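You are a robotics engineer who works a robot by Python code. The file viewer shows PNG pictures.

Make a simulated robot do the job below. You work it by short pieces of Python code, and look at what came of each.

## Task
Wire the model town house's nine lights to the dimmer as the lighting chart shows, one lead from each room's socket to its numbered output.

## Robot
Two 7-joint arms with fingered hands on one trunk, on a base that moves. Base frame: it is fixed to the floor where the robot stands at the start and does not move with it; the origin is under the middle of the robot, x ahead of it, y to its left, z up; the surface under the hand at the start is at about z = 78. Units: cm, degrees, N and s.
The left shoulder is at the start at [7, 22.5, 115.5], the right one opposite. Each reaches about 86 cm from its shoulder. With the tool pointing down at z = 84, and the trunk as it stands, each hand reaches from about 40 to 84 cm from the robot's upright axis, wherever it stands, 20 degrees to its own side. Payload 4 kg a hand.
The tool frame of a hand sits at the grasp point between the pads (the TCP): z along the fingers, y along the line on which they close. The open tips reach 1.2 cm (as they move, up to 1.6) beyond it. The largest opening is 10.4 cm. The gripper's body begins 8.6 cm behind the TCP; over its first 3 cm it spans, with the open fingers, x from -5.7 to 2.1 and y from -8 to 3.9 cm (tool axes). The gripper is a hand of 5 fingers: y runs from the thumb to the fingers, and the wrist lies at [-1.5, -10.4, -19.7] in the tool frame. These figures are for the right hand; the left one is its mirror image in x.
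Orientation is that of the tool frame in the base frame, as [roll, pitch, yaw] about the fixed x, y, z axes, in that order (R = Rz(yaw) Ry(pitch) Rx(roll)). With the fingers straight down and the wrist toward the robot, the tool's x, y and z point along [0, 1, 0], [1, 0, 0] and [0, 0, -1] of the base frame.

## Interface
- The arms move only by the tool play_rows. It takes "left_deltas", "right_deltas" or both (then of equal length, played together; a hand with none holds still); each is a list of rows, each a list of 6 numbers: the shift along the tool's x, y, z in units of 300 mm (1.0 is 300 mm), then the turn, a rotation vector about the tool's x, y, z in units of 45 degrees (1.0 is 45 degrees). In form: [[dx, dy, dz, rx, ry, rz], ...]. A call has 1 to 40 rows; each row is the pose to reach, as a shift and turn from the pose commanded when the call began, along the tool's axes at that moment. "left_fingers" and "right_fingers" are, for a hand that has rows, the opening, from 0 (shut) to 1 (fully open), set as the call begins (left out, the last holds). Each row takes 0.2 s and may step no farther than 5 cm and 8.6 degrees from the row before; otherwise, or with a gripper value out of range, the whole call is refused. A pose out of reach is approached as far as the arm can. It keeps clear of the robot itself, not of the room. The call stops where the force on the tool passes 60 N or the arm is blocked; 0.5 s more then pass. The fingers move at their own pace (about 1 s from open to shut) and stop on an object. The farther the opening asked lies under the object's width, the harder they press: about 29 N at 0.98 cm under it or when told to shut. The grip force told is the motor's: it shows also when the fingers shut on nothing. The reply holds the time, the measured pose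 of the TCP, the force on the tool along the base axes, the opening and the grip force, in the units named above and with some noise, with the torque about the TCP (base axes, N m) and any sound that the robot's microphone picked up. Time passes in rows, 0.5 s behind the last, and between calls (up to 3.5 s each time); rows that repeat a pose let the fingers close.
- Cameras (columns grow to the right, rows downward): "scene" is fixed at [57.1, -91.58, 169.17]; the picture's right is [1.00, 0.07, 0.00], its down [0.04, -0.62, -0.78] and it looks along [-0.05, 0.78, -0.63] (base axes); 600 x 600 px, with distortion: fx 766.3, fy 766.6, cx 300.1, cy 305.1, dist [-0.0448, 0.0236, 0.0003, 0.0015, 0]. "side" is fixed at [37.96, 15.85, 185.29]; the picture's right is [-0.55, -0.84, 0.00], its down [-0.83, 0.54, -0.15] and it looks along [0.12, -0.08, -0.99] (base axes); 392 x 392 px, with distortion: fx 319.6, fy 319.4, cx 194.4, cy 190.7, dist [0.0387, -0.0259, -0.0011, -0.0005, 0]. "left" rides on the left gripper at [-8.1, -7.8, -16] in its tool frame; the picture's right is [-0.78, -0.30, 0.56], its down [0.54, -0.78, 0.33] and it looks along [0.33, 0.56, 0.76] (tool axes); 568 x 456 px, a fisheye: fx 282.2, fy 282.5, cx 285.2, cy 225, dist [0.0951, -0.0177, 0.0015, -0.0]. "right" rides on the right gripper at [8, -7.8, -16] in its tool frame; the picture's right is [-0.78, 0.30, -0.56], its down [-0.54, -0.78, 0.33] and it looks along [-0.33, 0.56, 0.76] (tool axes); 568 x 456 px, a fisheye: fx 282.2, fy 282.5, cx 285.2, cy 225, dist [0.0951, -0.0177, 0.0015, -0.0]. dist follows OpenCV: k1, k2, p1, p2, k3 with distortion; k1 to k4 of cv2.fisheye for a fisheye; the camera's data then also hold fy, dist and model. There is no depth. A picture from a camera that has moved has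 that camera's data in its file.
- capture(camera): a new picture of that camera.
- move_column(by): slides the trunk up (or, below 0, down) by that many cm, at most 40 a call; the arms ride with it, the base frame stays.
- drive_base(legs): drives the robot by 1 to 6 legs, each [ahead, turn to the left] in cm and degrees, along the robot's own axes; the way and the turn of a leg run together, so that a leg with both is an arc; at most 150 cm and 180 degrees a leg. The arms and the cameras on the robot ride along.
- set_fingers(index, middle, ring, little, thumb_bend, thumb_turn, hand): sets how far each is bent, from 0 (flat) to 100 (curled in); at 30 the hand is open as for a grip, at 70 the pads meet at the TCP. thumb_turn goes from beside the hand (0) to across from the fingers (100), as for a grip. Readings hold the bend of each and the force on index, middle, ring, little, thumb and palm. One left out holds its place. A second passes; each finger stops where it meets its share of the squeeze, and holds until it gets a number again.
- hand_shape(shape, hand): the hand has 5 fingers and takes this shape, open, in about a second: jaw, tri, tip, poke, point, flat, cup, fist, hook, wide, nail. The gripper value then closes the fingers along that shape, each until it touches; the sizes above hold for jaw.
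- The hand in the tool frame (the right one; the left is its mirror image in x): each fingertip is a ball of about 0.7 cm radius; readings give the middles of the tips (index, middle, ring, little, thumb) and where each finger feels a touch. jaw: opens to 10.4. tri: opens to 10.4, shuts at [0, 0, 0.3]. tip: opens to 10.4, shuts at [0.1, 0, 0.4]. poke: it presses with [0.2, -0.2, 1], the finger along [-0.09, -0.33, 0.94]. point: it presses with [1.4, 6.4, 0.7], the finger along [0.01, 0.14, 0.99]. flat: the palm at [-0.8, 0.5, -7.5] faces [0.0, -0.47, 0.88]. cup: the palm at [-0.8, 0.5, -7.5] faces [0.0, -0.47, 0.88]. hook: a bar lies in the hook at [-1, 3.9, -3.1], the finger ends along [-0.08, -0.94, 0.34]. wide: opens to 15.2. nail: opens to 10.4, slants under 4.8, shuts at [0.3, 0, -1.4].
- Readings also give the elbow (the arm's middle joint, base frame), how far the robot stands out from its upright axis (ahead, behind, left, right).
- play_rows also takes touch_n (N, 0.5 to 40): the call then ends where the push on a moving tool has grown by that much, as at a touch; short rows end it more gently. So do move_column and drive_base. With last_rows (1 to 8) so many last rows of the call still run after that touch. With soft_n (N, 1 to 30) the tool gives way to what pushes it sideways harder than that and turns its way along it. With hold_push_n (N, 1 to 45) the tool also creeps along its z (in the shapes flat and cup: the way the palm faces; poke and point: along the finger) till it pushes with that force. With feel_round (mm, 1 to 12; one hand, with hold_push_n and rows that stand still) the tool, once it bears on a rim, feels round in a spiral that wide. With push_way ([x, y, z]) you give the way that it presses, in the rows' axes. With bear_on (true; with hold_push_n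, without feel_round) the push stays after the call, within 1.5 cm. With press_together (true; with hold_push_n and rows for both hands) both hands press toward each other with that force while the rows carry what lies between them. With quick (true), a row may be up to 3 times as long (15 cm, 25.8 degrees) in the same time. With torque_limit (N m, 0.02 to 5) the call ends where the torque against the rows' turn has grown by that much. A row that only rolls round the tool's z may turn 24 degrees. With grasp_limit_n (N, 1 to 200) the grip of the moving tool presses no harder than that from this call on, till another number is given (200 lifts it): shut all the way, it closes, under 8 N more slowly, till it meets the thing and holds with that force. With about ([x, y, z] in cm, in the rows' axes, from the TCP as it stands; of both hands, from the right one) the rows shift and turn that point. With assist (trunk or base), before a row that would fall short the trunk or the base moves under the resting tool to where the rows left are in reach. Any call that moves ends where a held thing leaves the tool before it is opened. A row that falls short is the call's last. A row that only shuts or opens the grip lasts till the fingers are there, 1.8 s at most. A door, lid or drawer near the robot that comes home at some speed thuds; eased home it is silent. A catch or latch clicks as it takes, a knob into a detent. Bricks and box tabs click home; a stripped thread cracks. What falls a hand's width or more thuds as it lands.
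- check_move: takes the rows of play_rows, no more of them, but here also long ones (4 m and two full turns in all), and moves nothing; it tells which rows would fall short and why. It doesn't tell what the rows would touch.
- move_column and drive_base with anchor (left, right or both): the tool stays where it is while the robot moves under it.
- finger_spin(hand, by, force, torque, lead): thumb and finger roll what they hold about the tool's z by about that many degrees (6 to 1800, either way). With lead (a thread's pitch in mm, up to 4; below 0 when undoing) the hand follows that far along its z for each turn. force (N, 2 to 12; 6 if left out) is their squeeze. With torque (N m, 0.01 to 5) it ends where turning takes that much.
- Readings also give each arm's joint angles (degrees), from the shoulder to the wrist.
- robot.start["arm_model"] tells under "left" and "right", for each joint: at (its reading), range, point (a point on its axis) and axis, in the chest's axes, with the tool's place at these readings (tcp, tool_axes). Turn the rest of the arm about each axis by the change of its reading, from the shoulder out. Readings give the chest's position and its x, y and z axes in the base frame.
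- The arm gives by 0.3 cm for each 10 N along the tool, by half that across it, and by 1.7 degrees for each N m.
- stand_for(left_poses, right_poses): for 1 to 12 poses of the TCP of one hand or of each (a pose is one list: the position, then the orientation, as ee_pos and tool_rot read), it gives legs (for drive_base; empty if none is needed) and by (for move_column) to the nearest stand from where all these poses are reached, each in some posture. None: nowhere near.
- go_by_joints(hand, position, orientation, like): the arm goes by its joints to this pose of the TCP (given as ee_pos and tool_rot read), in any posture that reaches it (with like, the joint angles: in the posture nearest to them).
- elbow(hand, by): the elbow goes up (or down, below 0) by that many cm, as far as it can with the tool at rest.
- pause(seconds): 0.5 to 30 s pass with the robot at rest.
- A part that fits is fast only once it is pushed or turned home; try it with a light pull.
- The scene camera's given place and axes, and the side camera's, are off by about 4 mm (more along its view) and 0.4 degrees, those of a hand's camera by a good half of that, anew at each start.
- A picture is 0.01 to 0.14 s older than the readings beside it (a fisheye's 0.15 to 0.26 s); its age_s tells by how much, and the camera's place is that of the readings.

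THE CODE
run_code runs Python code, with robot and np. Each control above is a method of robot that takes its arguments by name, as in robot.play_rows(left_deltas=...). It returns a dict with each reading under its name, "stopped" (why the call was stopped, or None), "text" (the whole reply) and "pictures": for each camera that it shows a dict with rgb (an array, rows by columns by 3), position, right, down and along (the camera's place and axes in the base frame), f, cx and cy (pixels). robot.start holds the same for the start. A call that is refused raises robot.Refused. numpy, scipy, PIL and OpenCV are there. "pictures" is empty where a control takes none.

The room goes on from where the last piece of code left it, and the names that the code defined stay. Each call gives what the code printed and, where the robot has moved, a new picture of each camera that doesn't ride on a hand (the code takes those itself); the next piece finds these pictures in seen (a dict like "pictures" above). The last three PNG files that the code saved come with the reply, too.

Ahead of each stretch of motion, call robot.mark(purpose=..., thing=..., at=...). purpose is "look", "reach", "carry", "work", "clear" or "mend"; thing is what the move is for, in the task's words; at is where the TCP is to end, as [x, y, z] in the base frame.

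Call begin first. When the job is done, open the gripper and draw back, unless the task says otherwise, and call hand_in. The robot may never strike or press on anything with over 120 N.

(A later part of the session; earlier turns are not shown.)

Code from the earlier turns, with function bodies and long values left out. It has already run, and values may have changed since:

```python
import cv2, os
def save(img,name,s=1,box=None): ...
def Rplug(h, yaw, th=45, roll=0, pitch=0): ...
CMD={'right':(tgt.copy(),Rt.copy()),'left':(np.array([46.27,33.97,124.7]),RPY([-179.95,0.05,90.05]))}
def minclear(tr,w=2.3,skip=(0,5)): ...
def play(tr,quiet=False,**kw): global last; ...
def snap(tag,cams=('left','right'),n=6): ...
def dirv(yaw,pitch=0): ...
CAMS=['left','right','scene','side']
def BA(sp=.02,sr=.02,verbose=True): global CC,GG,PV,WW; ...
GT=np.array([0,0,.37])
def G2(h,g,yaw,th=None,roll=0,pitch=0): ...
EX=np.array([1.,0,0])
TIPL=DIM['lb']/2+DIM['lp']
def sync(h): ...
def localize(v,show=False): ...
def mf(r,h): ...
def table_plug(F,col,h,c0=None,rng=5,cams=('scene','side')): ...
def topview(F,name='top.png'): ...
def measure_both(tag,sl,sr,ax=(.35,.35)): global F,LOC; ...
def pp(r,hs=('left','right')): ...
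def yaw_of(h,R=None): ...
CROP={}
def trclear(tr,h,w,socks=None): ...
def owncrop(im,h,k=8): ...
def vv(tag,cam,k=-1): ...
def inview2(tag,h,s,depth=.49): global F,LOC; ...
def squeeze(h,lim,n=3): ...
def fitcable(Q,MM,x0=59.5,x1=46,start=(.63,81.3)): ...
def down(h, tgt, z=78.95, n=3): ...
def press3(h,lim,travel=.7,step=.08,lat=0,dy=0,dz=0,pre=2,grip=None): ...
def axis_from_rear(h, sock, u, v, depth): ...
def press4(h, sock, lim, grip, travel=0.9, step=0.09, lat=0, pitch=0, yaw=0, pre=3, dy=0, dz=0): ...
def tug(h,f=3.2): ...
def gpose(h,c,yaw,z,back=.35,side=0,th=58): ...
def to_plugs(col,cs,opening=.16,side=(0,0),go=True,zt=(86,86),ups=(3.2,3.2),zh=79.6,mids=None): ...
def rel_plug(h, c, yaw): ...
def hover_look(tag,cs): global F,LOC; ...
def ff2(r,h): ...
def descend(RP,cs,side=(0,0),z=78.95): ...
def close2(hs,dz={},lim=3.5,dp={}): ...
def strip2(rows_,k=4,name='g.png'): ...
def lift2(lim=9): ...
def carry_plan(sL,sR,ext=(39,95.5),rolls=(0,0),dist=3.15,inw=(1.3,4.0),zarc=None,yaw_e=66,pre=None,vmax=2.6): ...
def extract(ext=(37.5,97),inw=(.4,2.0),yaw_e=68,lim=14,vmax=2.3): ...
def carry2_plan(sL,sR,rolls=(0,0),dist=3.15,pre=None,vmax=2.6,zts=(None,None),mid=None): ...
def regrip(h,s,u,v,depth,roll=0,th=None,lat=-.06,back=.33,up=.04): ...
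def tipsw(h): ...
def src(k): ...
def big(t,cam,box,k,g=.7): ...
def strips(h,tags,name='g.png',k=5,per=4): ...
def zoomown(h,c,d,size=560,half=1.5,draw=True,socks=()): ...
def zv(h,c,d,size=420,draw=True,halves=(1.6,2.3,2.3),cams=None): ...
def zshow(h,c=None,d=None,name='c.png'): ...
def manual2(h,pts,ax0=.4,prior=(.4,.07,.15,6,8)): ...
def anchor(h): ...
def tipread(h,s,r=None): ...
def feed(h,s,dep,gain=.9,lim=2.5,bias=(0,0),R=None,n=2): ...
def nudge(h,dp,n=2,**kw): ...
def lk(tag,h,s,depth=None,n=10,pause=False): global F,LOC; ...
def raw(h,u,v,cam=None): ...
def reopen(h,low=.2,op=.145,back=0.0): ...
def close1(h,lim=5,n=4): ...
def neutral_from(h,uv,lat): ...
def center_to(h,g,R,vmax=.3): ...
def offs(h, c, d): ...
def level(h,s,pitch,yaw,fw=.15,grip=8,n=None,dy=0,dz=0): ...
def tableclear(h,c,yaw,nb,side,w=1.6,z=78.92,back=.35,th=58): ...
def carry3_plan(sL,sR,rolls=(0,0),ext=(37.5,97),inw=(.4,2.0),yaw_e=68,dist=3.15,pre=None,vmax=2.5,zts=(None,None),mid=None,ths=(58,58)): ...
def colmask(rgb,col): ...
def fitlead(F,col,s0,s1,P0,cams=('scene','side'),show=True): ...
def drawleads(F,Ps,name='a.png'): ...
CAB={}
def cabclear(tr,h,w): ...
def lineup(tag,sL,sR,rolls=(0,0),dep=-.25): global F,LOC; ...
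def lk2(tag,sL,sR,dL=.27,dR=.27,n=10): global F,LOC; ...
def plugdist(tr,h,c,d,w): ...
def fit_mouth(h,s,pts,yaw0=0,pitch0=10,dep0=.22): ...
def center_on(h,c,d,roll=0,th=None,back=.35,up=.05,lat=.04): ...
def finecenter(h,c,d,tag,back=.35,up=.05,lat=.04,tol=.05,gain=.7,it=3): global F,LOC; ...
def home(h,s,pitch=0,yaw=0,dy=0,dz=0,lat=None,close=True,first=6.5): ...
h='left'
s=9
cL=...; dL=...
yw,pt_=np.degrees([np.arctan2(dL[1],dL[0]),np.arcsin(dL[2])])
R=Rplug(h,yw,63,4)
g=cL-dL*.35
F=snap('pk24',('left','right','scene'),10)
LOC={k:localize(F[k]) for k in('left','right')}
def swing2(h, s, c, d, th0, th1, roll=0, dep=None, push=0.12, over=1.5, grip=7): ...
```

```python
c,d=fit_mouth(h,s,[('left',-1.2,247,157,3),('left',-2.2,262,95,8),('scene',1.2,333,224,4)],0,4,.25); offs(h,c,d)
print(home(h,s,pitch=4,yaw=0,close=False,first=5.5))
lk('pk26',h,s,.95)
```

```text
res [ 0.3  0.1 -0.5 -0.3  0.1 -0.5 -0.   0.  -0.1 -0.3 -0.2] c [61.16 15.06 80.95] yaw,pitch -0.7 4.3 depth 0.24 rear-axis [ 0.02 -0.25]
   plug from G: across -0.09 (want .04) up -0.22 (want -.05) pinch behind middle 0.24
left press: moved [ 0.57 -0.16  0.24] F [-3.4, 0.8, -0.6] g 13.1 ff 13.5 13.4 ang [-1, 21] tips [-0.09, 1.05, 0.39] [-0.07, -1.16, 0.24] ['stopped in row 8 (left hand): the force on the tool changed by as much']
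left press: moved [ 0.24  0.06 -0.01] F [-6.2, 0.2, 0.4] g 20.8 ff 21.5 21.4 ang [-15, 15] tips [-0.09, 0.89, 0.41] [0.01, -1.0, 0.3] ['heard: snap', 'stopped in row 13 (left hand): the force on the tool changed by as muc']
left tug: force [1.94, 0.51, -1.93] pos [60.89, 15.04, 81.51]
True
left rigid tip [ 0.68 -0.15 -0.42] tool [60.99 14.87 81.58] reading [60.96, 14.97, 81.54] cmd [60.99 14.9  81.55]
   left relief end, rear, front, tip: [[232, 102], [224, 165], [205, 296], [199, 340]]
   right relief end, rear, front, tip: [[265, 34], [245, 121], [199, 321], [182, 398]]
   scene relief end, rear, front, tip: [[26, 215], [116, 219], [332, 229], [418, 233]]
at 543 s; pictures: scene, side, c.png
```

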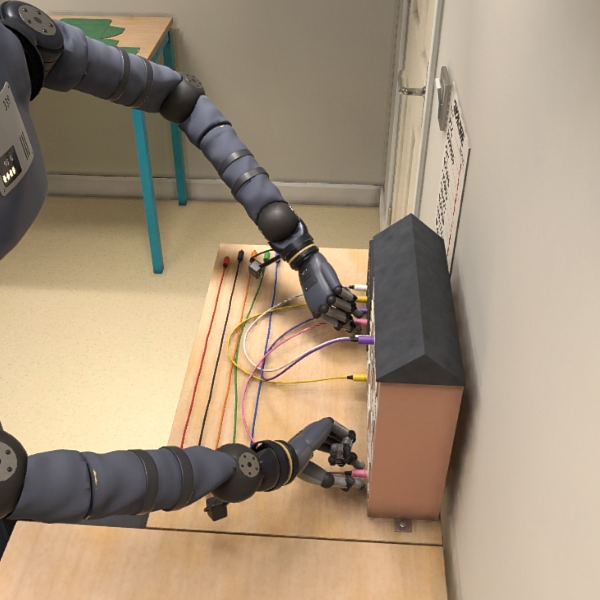

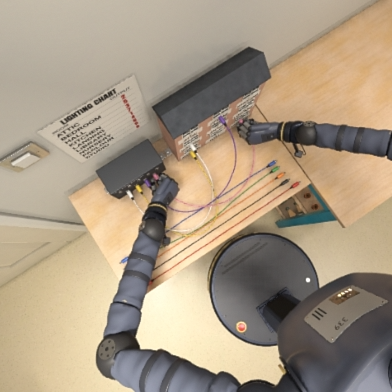

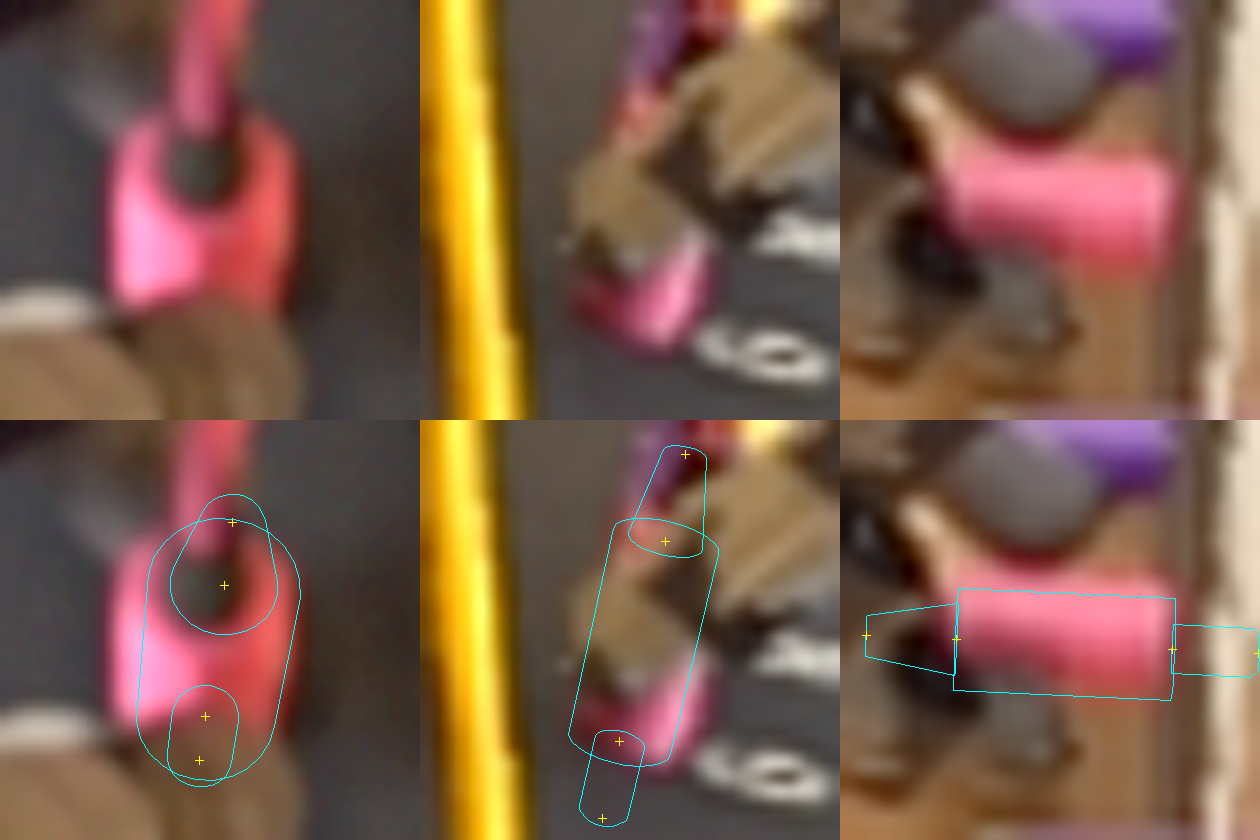

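```python
F=snap('bl0',CAMS,8); LOC={k:localize(F[k]) for k in('left','right')}; topview(F)
for col,a,b in(('blue',[45.15,38.1],[45.05,-20.4]),('green',[42.5,38.1],[42.4,-20.3])):
    table_plug(F,col,'left',a+[78.57],3); table_plug(F,col,'right',b+[78.57],3)
Fp={c:vv('pk5b',c) for c in CAMS}
print('at the last clear view:')
for col,a,b in(('blue',[45.15,38.1],[45.05,-20.4]),('green',[42.5,38.1],[42.4,-20.3]),('orange',[39.75,38.1],[39.75,-20.3])):
    table_plug(Fp,col,'left',a+[78.57],3,cams=('scene','left')); table_plug(Fp,col,'right',b+[78.57],3,cams=('scene','right'))
for side in(.1,.3,.45):
    print(side,tableclear('left',[45.15,38.1],90,[([42.5,38.1],90)],side),tableclear('right',[45.05,-20.4],-90,[([42.4,-20.3],-90)],side))
```

```text
blue left scene [44.8  36.58 78.57] 91.9 0.52
   blue left side [44.86 38.19 78.57] 81.9 0.3
   blue right scene [ 44.37 -19.81  78.57] -110.1 0.59
   blue right side [ 44.87 -20.43  78.57] -90.1 0.06
   green left scene [42.58 37.92 78.57] 93.9 0.37
   green left side [41.59 39.   78.57] 69.9 0.68
   green right scene [ 41.26 -22.44  78.57] -78.1 0.59
   green right side [ 42.54 -20.07  78.57] -92.1 0.26
at the last clear view:
   blue left scene [44.87 38.08 78.57] 89.9 0.13
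   blue left left [44.94 38.03 78.57] 89.9 0.07
   blue right scene [ 44.86 -20.45  78.57] -90.1 0.07
   blue right right [ 44.94 -20.46  78.57] -90.1 0.08
   green left scene [42.57 38.04 78.57] 91.9 0.22
   green left left [42.58 38.03 78.57] 87.9 0.14
   green right scene [ 42.61 -20.16  78.57] -90.1 0.14
   green right right [ 42.72 -20.17  78.57] -88.1 0.16
   orange left scene [39.94 38.08 78.57] 90.0 0.16
   orange left left [39.77 37.95 78.57] 90.0 0.19
   orange right scene [ 39.9  -20.51  78.57] -90.0 0.07
   orange right right [ 39.93 -20.38  78.57] -90.0 0.19
0.1 [(-0.23, 'body', 48)] [(-0.23, 'body', 48)]
0.3 [(-0.05, 'body', 48)] [(-0.07, 'body', 49)]
0.45 [(0.07, 'body', 49)] [(0.05, 'body', 49)]
at 543 s; pictures: top.png
```

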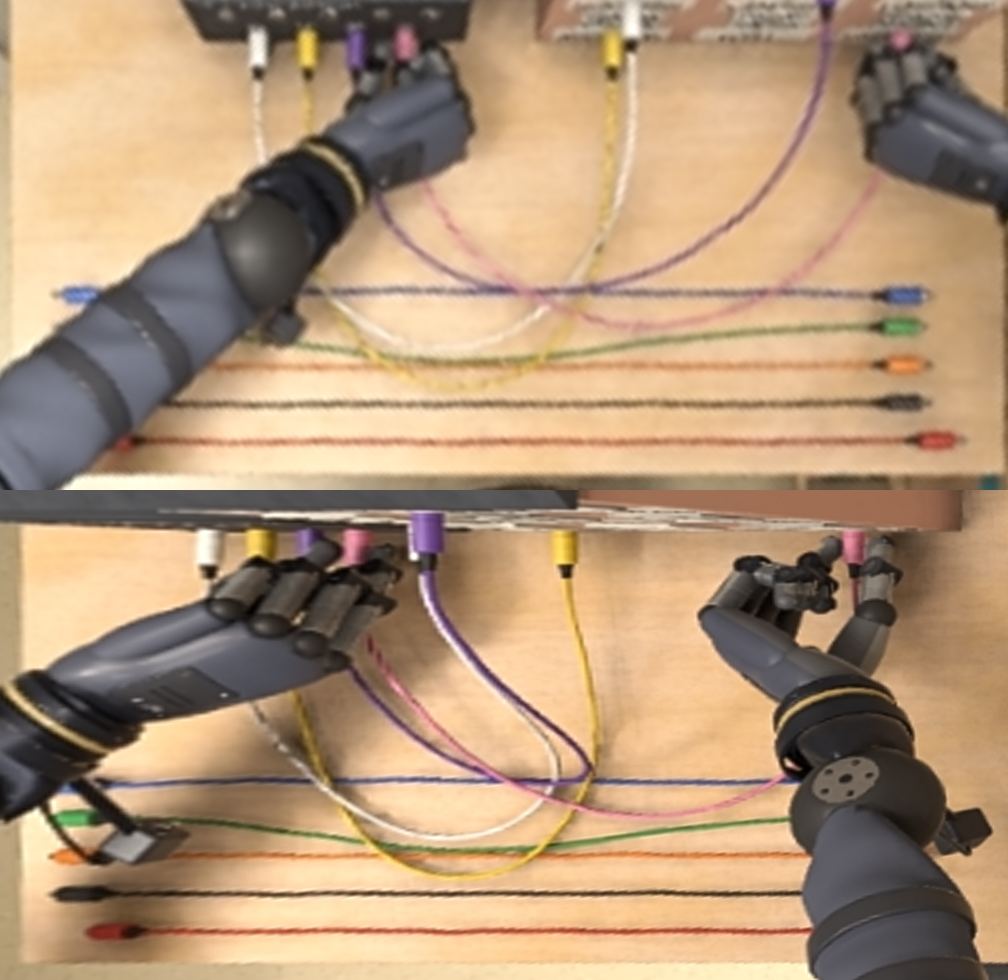

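```python
sync('left'); sync('right')
CS={'left':([44.9,38.06],90),'right':([44.9,-20.45],-90)}
tr=to_plugs('blue',CS,opening=.165,side=(.4,.4),go=False,zh=79.85); print([cabclear(tr,h,1.7) for h in tr])
for (a,Ra),(b,Rb) in list(zip(tr['left'],tr['right']))[::2]: print((a+Ra@GT).round(1),(b+Rb@GT).round(1))
```

```text
23 {'left': {'dimmer': (2.32, 11, 0), 'table': (1.54, 1, 21)}, 'right': {'house': (2.15, 1, 0), 'table': (1.54, 1, 21)}} every row is in reach [(2.78, 9, 'cable', 0), (0.98, 'PARLOUR', 'cable', 19)]
[{}, {}]
[61.1 14.9 82.4] [ 61.5 -19.4  82.3]
[59.2 15.2 84.5] [ 59.6 -19.7  84.5]
[57.7 16.1 85. ] [ 58.1 -19.8  84.9]
[56.3 18.3 85.3] [ 56.7 -19.8  85.3]
[55.1 21.4 85.6] [ 55.5 -19.9  85.6]
[53.8 25.  85.8] [ 54.1 -20.   85.8]
[52.2 28.4 85.8] [ 52.4 -20.   85.8]
[49.6 32.2 85.3] [ 49.7 -20.1  85.3]
[46.9 35.8 84.2] [ 46.9 -20.1  84.2]
[45.5 37.6 82.8] [ 45.5 -20.1  82.8]
[45.4 37.7 80.8] [ 45.4 -20.1  80.8]
[45.4 37.7 79.7] [ 45.4 -20.1  79.7]
at 543 s; pictures: scene, side
```

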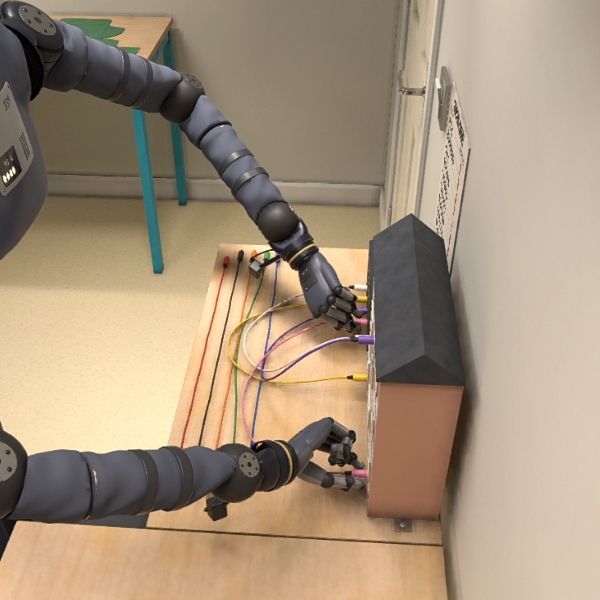

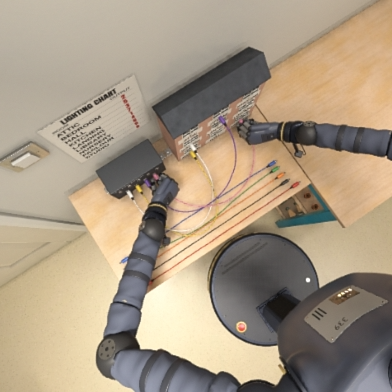

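```python
r=to_plugs('blue',CS,opening=.165,side=(.4,.4),zh=79.85)
RP=hover_look('bl1',CS)
save(np.hstack([zv('left',WW[9]+[-1.2,0,0],EX)[:,840:],zv('right',WW['PARLOUR']+[-1.2,0,0],EX)[:,840:],zv('right',WW['STUDIO']+[-1.2,0,0],EX)[:,840:]]),'b.png')
```

```text
23 {'left': {'dimmer': (2.32, 11, 0), 'table': (1.54, 1, 21)}, 'right': {'house': (2.15, 1, 0), 'table': (1.54, 1, 21)}} every row is in reach [(2.78, 9, 'cable', 0), (0.98, 'PARLOUR', 'cable', 19)]
t 548.5 stopped: None
  left [45.36 37.53 79.85] err [-0.02  0.13  0.  ] [-0.2  0.2 -0. ] F [-0.4, -0.2, -1.1] T [-0.01, 0.0, 0.01] w 1.65 g 0.1 ff 0.1 0.1 tips [0.01, 1.59, 0.32] [-0.01, -1.73, 0.25] q [ -2  25 -28  97 -45 -75  21]
  right [ 45.34 -19.76  79.84] err [-0.04  0.03 -0.01] [-0.  -0.2 -0.2] F [-0.1, 0.0, 0.0] T [0.01, 0.02, 0.01] w 1.57 g 0.0 ff 0.0 0.1 tips [-0.08, 1.58, 0.39] [-0.02, -1.54, 0.3] q [  5   5 -42  87 -58 -89  23]
  > left joints allow a turn about the tool's z of: [230.0, -140.0]
  > right joints allow a turn about the tool's z of: [50.0, -170.0]
  inhand left ax,lat,up,yaw,pitch [0.05 0.13 0.03 1.91 0.97] sd [0.03 0.02 0.01 0.42 0.26]
   left plug [45.03 38.11 78.6 ] 88.1 tool [45.46 37.54 79.86] cmd [45.38 37.4  79.85] meas [45.38, 37.54, 79.86]
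  inhand right ax,lat,up,yaw,pitch [ 0.04  0.01 -0.01  0.79  0.3 ] sd [0.03 0.01 0.01 0.37 0.26]
   right plug [ 44.91 -20.5   78.56] -89.2 tool [ 45.3  -19.8   79.81] cmd [ 45.38 -19.79  79.85] meas [45.34, -19.77, 79.84]
   scene relief end, rear, front, tip: [[26, 215], [116, 219], [332, 229], [418, 233]]
   right relief end, rear, front, tip: [[180, 371], [202, 291], [250, 114], [268, 50]]
   scene relief end, rear, front, tip: [[20, 208], [111, 213], [330, 225], [416, 229]]
   right relief end, rear, front, tip: [[360, 447], [286, 332], [118, 84], [56, -4]]
   scene relief end, rear, front, tip: [[33, 217], [121, 221], [333, 230], [416, 234]]
at 549 s; pictures: scene, side, a.png, g.png, b.png
```

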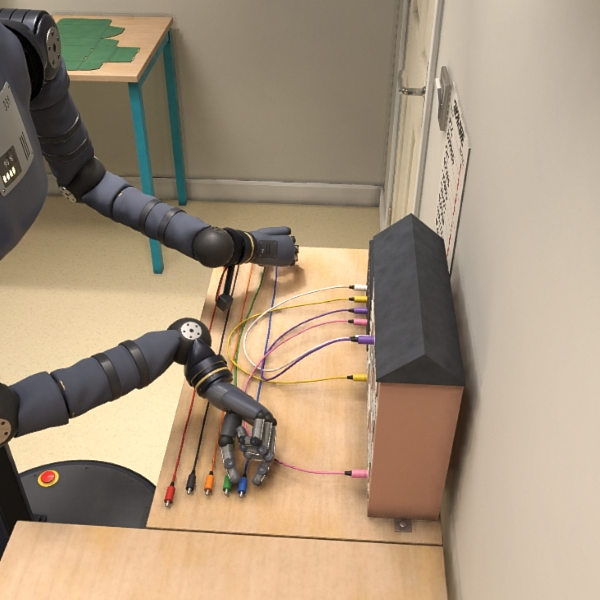

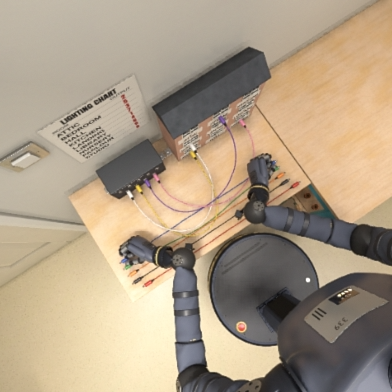

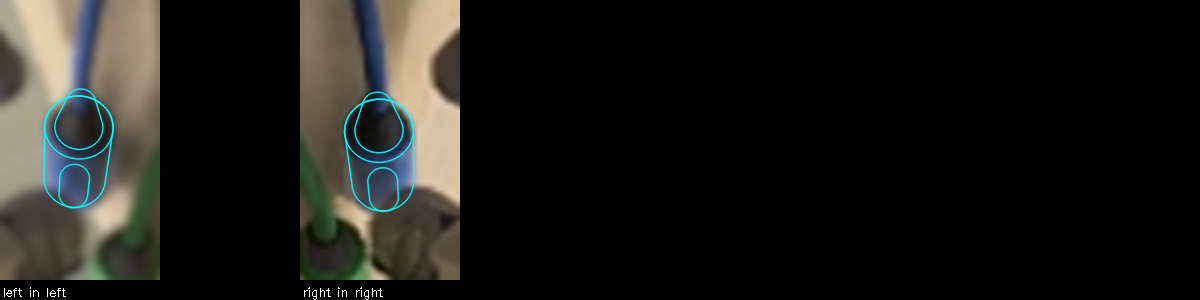

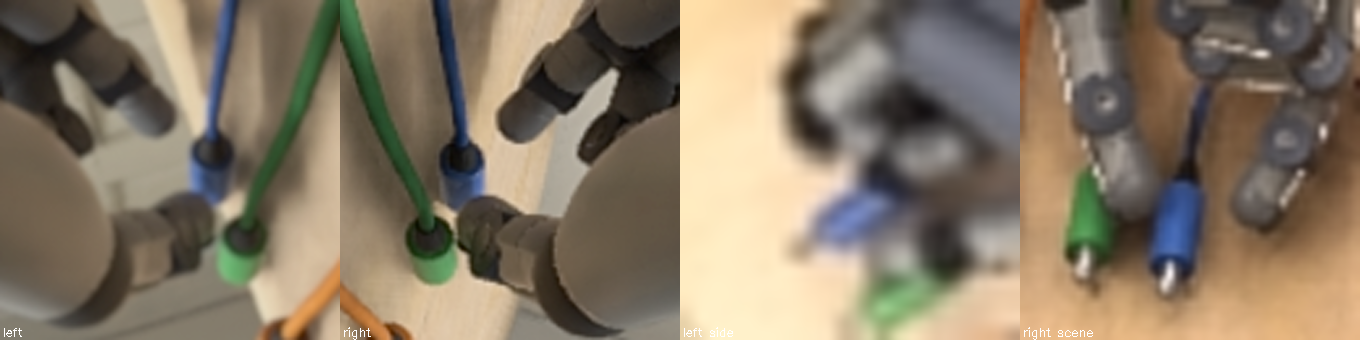

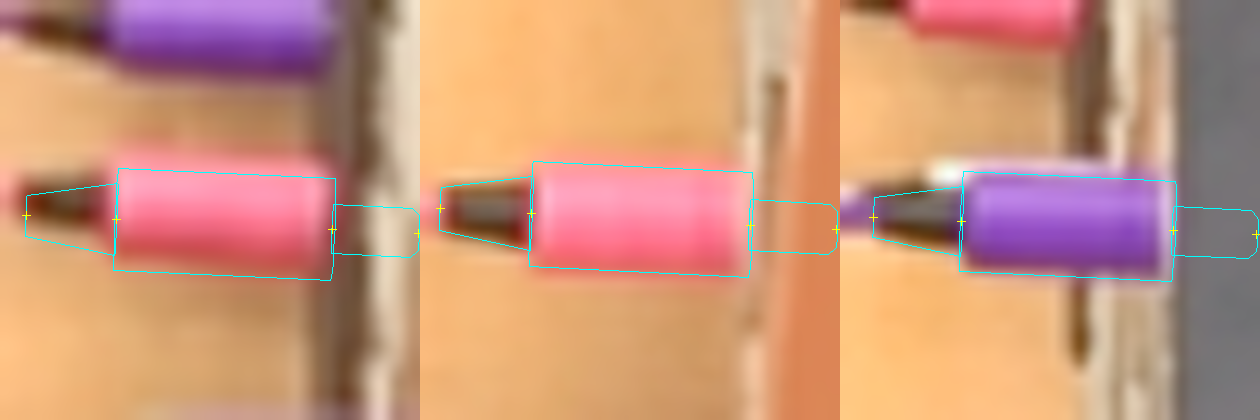

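```python
r=descend(RP,CS,(.35,.38))
F=snap('bl2',('left','right','scene'),6); LOC={k:localize(F[k]) for k in('left','right')}
for h in('left','right'): tipsw(h)
def both(tags,name='g.png',k=4):
    ims=[]
    for h in('left','right'):
        for t in tags:
            im=owncrop(vv(t,h)['rgb'],h,k); u=int(((32 if h=='left' else 35)+.5)*k); cv2.line(im,(u,0),(u,70*k),(0,255,0),1)
            for j in range(-10,11,2): cv2.line(im,(u+j*k,0),(u+j*k,6 if j%10 else 14),(255,255,0),1)
            cv2.putText(im,t,(4,70*k-6),0,.6,(255,0,0),2); ims.append(im)
    save(np.hstack(ims),name)
both(['bl2'],k=5)
```

```text
left down [45.28, 37.44, 78.92] ff (0.1, 0.2) F [0.2, -0.1, -0.1] ang None
right down [45.48, -19.84, 78.85] ff (0.0, 0.1) F [0.1, 0.0, 0.0] ang None
tool [45.31 37.42 78.95] cmd [45.46 37.45 78.97] G [45.31 37.73 78.75] tips world [46.9  37.7  78.79] [43.58 37.63 78.81] mid [45.24 37.66 78.8 ]
tool [ 45.46 -19.81  78.93] cmd [ 45.37 -19.83  78.94] G [ 45.46 -20.12  78.73] tips world [ 47.04 -20.19  78.79] [ 43.73 -20.07  78.82] mid [ 45.39 -20.13  78.81]
at 550 s; pictures: scene, side, g.png
```

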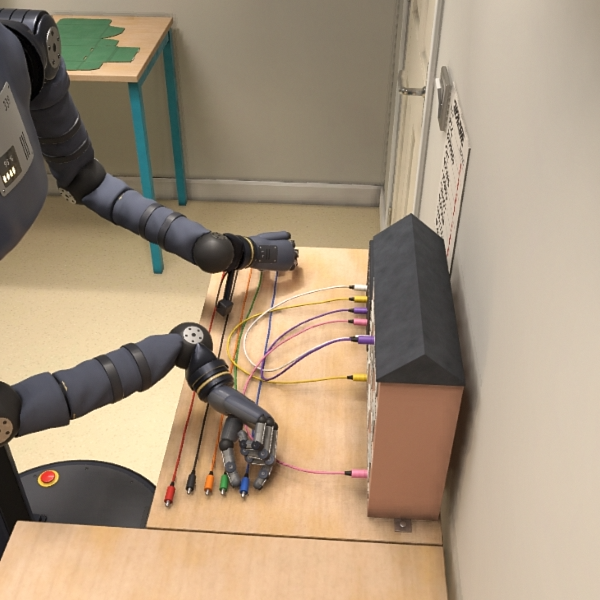

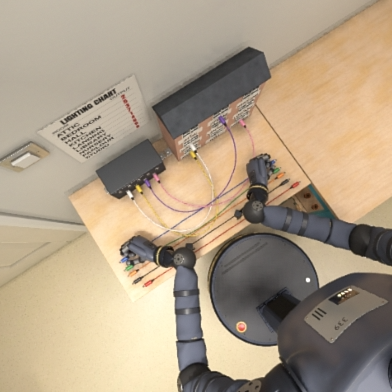

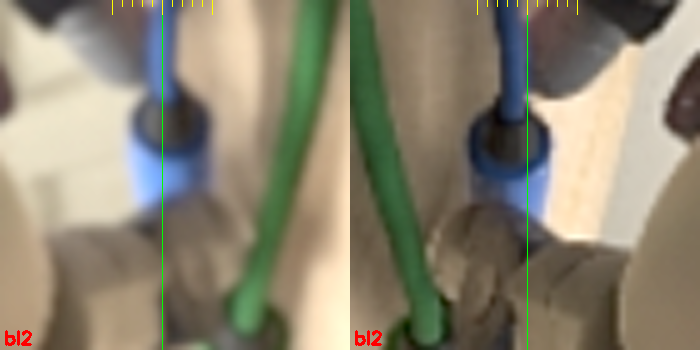

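```python
def close3(hs,gz=78.62,roll=-4,lim=3.5,dp={}):
    tr={}
    for h in hs:
        q,pt,Rt=LOC[h]; G=pt+Rt@GT; p,R=CMD[h]; g=p+R@GT+[0,0,gz-G[2]]+np.array(dp.get(h,(0,0,0))); R2=Rplug(h,yaw_of(h),58,roll); tr[h]=[(g-R2@GT,R2)]*5
    r=play(tr,grasp_limit_n=lim,quiet=True,**{h+'_fingers':0.0 for h in hs}); pp(r,hs); return r
close3(('left','right'),dp={'right':(-.1,0,0)})
F=snap('bl3',('left','right'),6); LOC={k:localize(F[k]) for k in('left','right')}
for h in('left','right'): tipsw(h)
both(['bl2','bl3'])
```

```text
left pos [45.43, 37.3, 78.91] w 0.61 g 3.8 ff 5.1 4.8 ang [23, 25] tips [-0.04, 1.04, 0.38] [0.18, -1.39, 0.28] F [0.04, -0.1, 2.96] None
right pos [45.4, -19.7, 78.86] w 0.23 g 3.1 ff 5.8 5.1 ang [29, 19] tips [0.06, 0.96, 0.49] [-0.18, -1.4, 0.31] F [-0.18, 0.32, 2.9] None
tool [45.46 37.27 78.91] cmd [45.45 37.45 78.83] G [45.48 37.58 78.72] tips world [46.52 37.57 78.75] [44.08 37.6  78.82] mid [45.3  37.59 78.79]
tool [ 45.29 -19.72  78.91] cmd [ 45.26 -19.83  78.83] G [ 45.31 -20.03  78.71] tips world [ 46.27 -20.1   78.66] [ 43.9  -20.08  78.79] mid [ 45.09 -20.09  78.73]
at 552 s; pictures: scene, side, g.png
```

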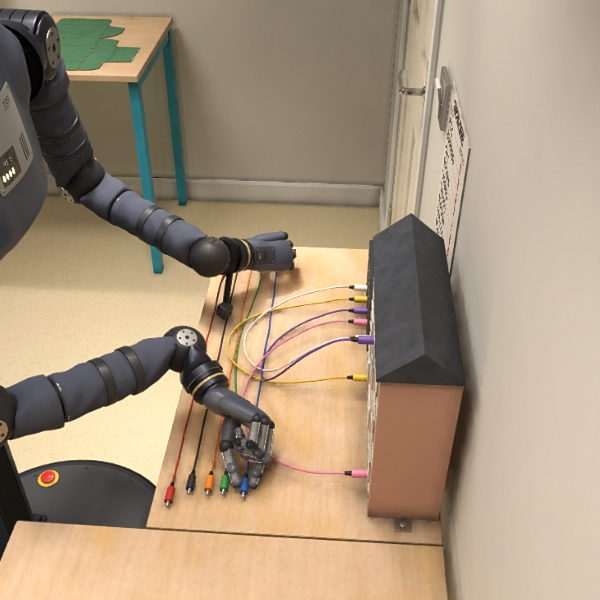

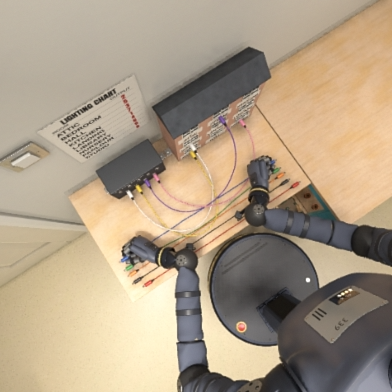

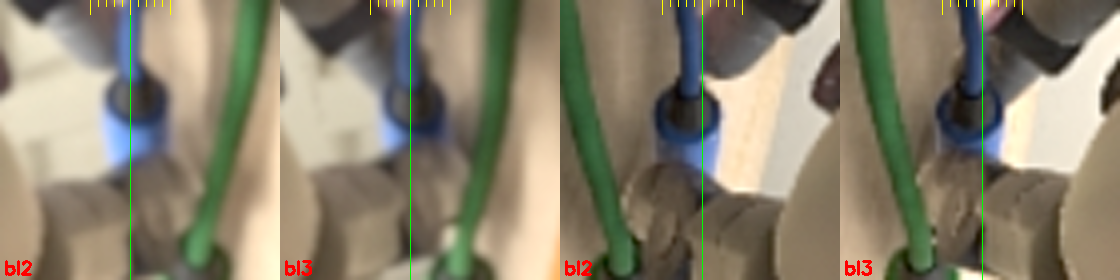

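```python
robot.mark(purpose='carry',thing='the blue lead, to output 3 and the hall socket',at=list(G2('right',WW['HALL']+[-3.15,0,.28],0)[0]))
ok=lift2(lim=10)
F=snap('bl4',('left','right'),4)
if ok: r=extract(lim=12)
F=snap('bl5',CAMS,8); both(['bl3','bl4','bl5'],k=3); save(np.hstack([F['left']['rgb'],F['right']['rgb']]),'h.png')
```

```text
left pos [45.39, 36.45, 80.42] w 0.4 g 4.5 ff 4.8 4.6 ang [-6, 19] tips [-0.15, 0.91, 0.5] [0.0, -1.3, 0.25] F [0.2, 0.1, -1.0] None
right pos [45.3, -19.04, 80.37] w 0.24 g 4.7 ff 5.6 5.7 ang [5, 2] tips [0.19, 0.9, 0.52] [-0.06, -1.27, 0.33] F [-0.3, -0.2, -0.5] None
11 every row is in reach
left pos [37.36, 36.12, 97.35] w 0.5 g 5.4 ff 5.9 5.7 ang [0, 15] tips [-0.15, 0.91, 0.5] [0.0, -1.3, 0.25] F [-1.2, 0.5, -0.4] None
right pos [37.42, -17.2, 97.32] w 0.21 g 4.9 ff 6.4 6.4 ang [1, 19] tips [0.07, 0.86, 0.52] [-0.19, -1.26, 0.29] F [-0.1, -0.9, 0.2] None
[array([-23.,  51., -19., 144., -29., -79.,   8.]), array([ -3.,  15., -52., 134., -57., -98.,  -9.])]
at 556 s; pictures: scene, side, g.png, h.png
```

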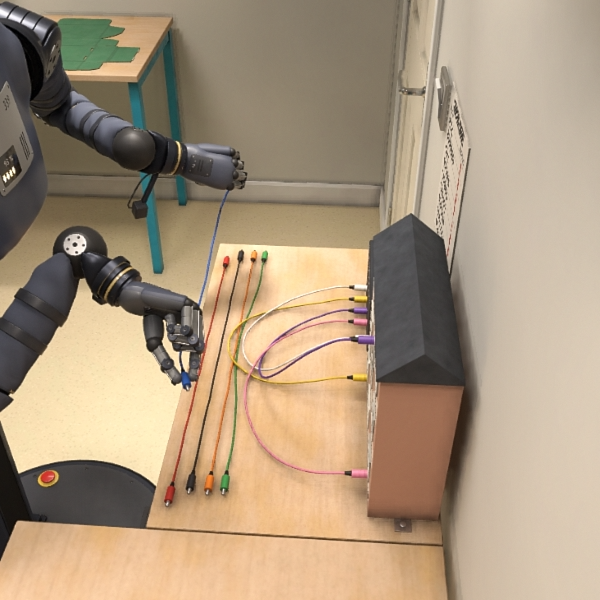

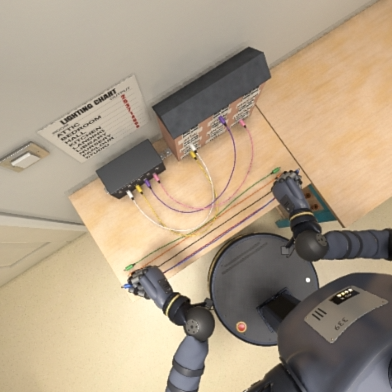

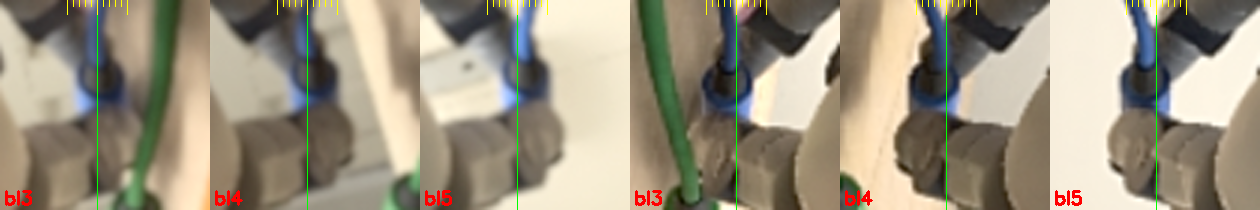

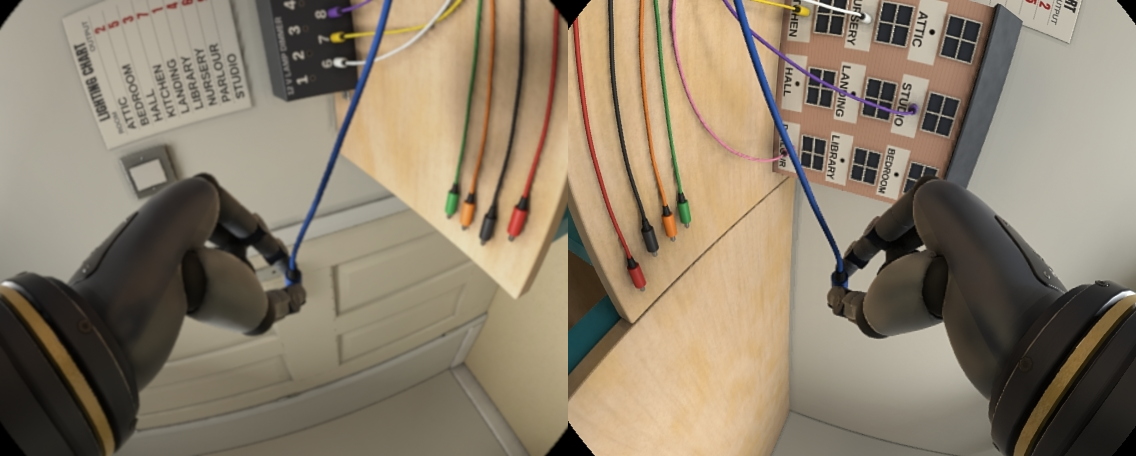

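```python
CAB['purple']=fitlead(F,'purple','STUDIO',8,CAB['purple'][[8,20,32,43,54,66,79]])
CAB['pink']=fitlead(F,'pink','PARLOUR',9,[(54,-19,80.3),(47.5,-15,78.6),(43.5,-8,78.8),(42.8,-1,79.5),(44.5,6,80),(49,11.5,79.5),(54.5,14.5,80.2)])
drawleads(F,[CAB['purple'],CAB['pink']])
tr,ok=carry2_plan(3,'HALL',rolls=(0,0),mid=(None,[46.5,-16.5,90]),pre=(None,[-4.8,-2.8,2.2]))
print([cabclear(tr,h,.7) for h in tr])
for (a,Ra),(b,Rb) in zip(tr['left'],tr['right']): print((a+Ra@GT).round(1),(b+Rb@GT).round(1),round(np.linalg.norm(a-b),1))
```

```text
purple length 54.3 [[55.1, -9.1, 96.1], [50.4, -7.2, 90.3], [47.3, -4.0, 85.0], [45.3, 0.6, 81.2], [44.7, 6.6, 78.9], [47.1, 13.3, 78.1], [53.6, 17.8, 79.7]]
pink length 54.2 [[54.0, -18.3, 80.1], [47.9, -13.6, 78.5], [44.3, -7.5, 78.6], [42.9, -1.0, 79.0], [44.2, 5.8, 79.1], [48.4, 11.9, 79.9], [54.2, 14.7, 80.7]]
18 {'left': {'dimmer': (3.77, 1, 16)}, 'right': {'house': (3.77, 1, 16), 'table': (3.5, 1, 16)}} every row is in reach [(3.17, 8, 'body', 17), (-0.77, 'STUDIO', 'cable', 16)]
[{}, {'purple': (-0.05, 13, [51.0, -7.0, 91.0])}]
[37.9 35.9 96.9] [ 38.4 -17.4  96.3] 52.7
[38.5 34.9 96.8] [ 39.5 -17.3  95.4] 51.7
[39.3 33.8 96.6] [ 40.8 -17.3  94.4] 50.6
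[40.3 32.5 96.3] [ 42.2 -17.1  93.3] 49.2
[41.4 31.1 96. ] [ 43.8 -16.9  92. ] 47.8
[42.8 29.7 95.5] [ 45.4 -16.7  90.8] 46.3
[44.2 28.3 95. ] [ 46.9 -16.4  89.7] 44.7
[45.9 26.7 94.4] [ 48.4 -16.   88.6] 42.8
[47.9 25.1 93.6] [ 49.7 -15.4  87.5] 40.7
[49.9 23.5 92.7] [ 51.  -14.7  86.5] 38.5
[51.9 22.2 91.7] [ 52.2 -13.9  85.6] 36.4
[53.8 21.3 90.7] [ 53.5 -13.   84.7] 34.7
[55.5 20.7 89.7] [ 54.9 -12.3  83.9] 33.4
[56.9 20.5 88.5] [ 56.3 -11.5  83.2] 32.4
[58.2 20.3 87.3] [ 57.7 -10.7  82.5] 31.3
[59.2 20.2 86.3] [58.9 -9.9 82. ] 30.4
[59.9 20.2 85.4] [59.9 -9.4 81.6] 29.8
[59.9 20.2 85.4] [59.9 -9.4 81.6] 29.8
at 556 s; pictures: scene, side, a.png
```

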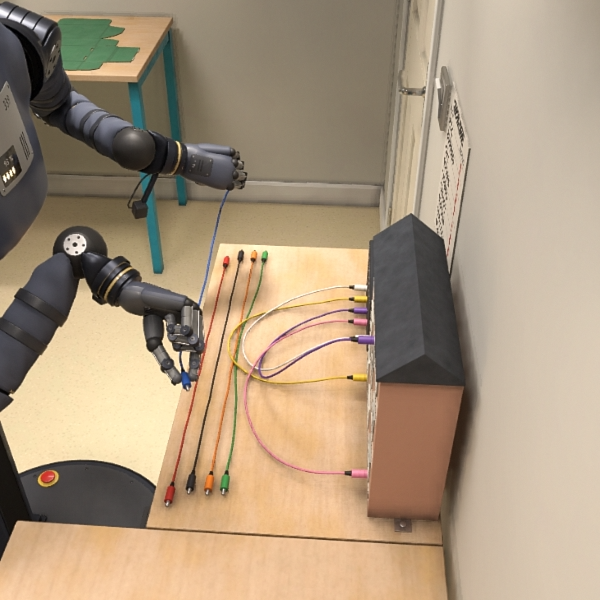

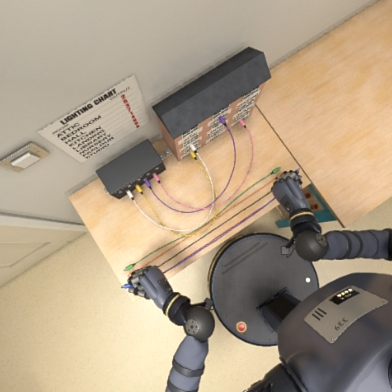

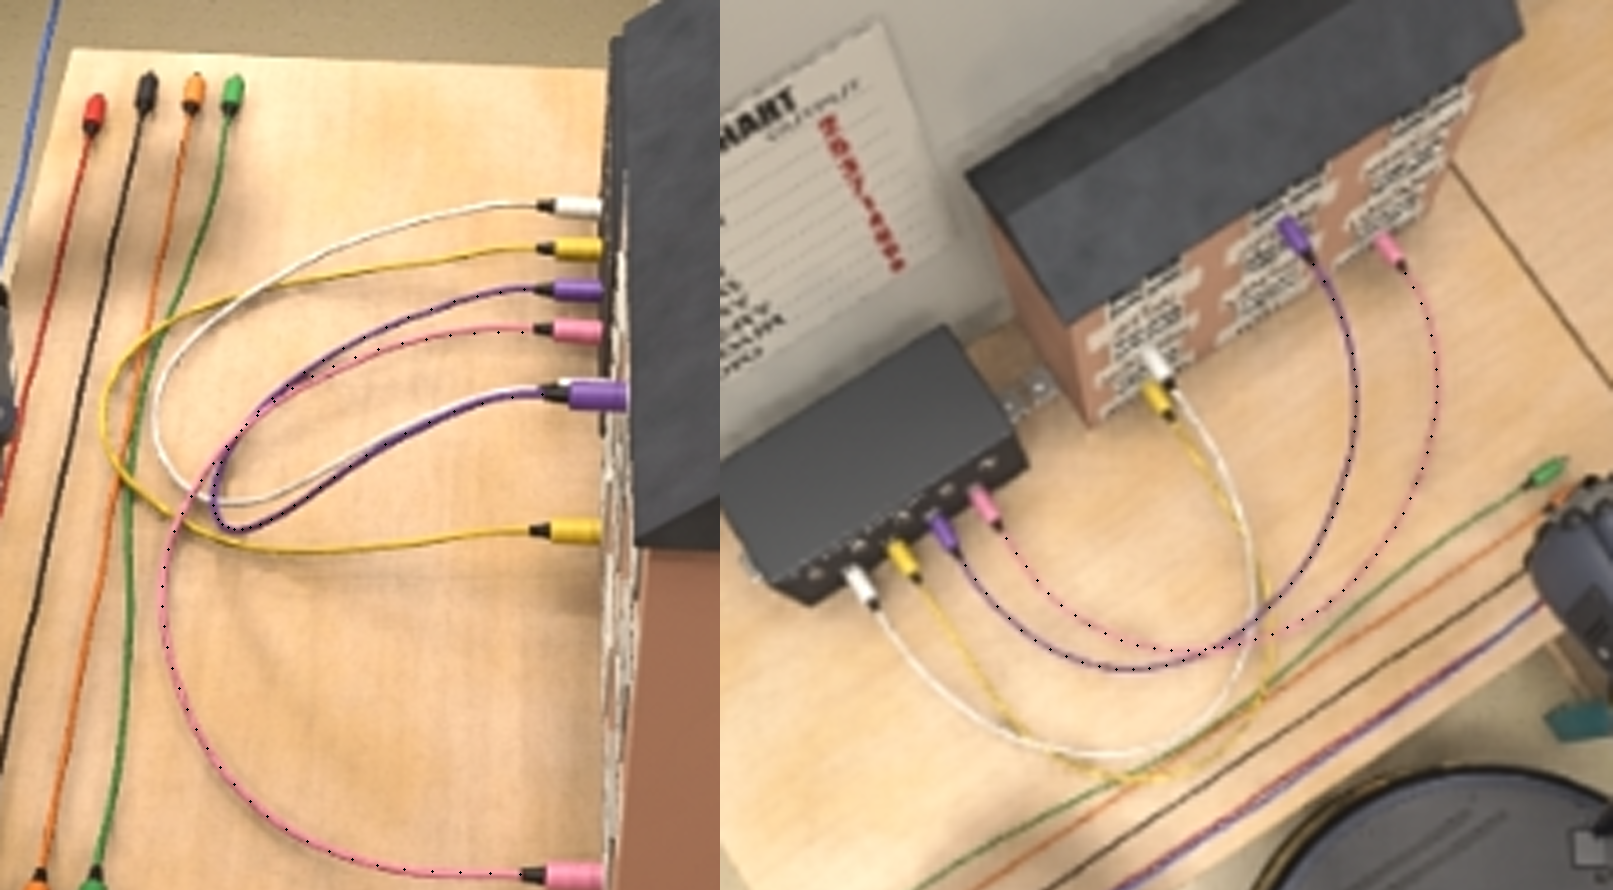

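```python
r=play(tr,quiet=True,grasp_limit_n=10); pp(r)
measure_both('bl6',3,'HALL',ax=(.45,.4)); zshow('left',name='b.png'); zshow('right'); print(CROP['left','left'][1:],CROP['right','right'][1:]); both(['bl5','bl6'],name='a.png')
```

```text
left pos [59.51, 20.19, 85.71] w 0.42 g 4.6 ff 4.9 4.7 ang [3, 19] tips [-0.15, 0.91, 0.5] [0.0, -1.3, 0.25] F [-0.3, 0.5, 0.6] None
right pos [59.68, -9.31, 81.87] w 0.21 g 4.9 ff 5.5 5.6 ang [1, 6] tips [0.15, 0.8, 0.54] [-0.09, -1.35, 0.42] F [-0.8, -0.4, -0.1] None
  localize left [-0.02 -0.08  0.02  0.05 -0.01 -0.03] 12 pts, median err 0.22 max 1.0
  localize right [-0.02  0.01  0.   -0.02  0.01  0.04] 5 pts, median err 0.13 max 0.2
  inhand left ax,lat,up,yaw,pitch [ 0.09  0.05 -0.04  0.04 -0.06] sd [0.02 0.04 0.03 0.3  0.3 ]
  inhand left ax,lat,up,yaw,pitch [-0.    0.08 -0.04 -0.08  3.25] sd [0.01 0.01 0.01 0.41 0.3 ]
   left ax 0.54 c [60.27 20.21 85.31] d [0.998 0.003 0.06 ] tip [62.42 20.22 85.44]
    left tool [59.43 20.12 85.73] cmd [59.6  20.17 85.6 ] meas [59.53, 20.21, 85.71] tip-socket [-0.65  0.05  0.31]
  inhand right ax,lat,up,yaw,pitch [ 0.08  0.03  0.01  0.04 -0.01] sd [0.02 0.04 0.04 0.3  0.3 ]
  inhand right ax,lat,up,yaw,pitch [ 0.    0.07 -0.05  0.4   1.51] sd [0.01 0.01 0.01 0.39 0.32]
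   right ax 0.48 c [60.46 -9.47 81.44] d [1.    0.004 0.029] tip [62.61 -9.46 81.5 ]
    right tool [59.69 -9.29 81.87] cmd [59.55 -9.35 81.81] meas [59.7, -9.29, 81.89] tip-socket [-0.4  -0.11  0.17]
   left relief end, rear, front, tip: [[220, 111], [218, 172], [213, 299], [211, 343]]
   right relief end, rear, front, tip: [[262, 43], [244, 126], [201, 317], [184, 388]]
   scene relief end, rear, front, tip: [[36, 219], [125, 219], [340, 217], [425, 217]]
   right relief end, rear, front, tip: [[218, 114], [219, 172], [221, 292], [222, 333]]
   left relief end, rear, front, tip: [[202, 43], [212, 125], [235, 314], [244, 386]]
   scene relief end, rear, front, tip: [[29, 222], [120, 224], [338, 230], [425, 233]]
(269, 254, 9.130434782608695) (247, 258, 9.130434782608695)
at 560 s; pictures: scene, side, b.png, c.png, a.png
```

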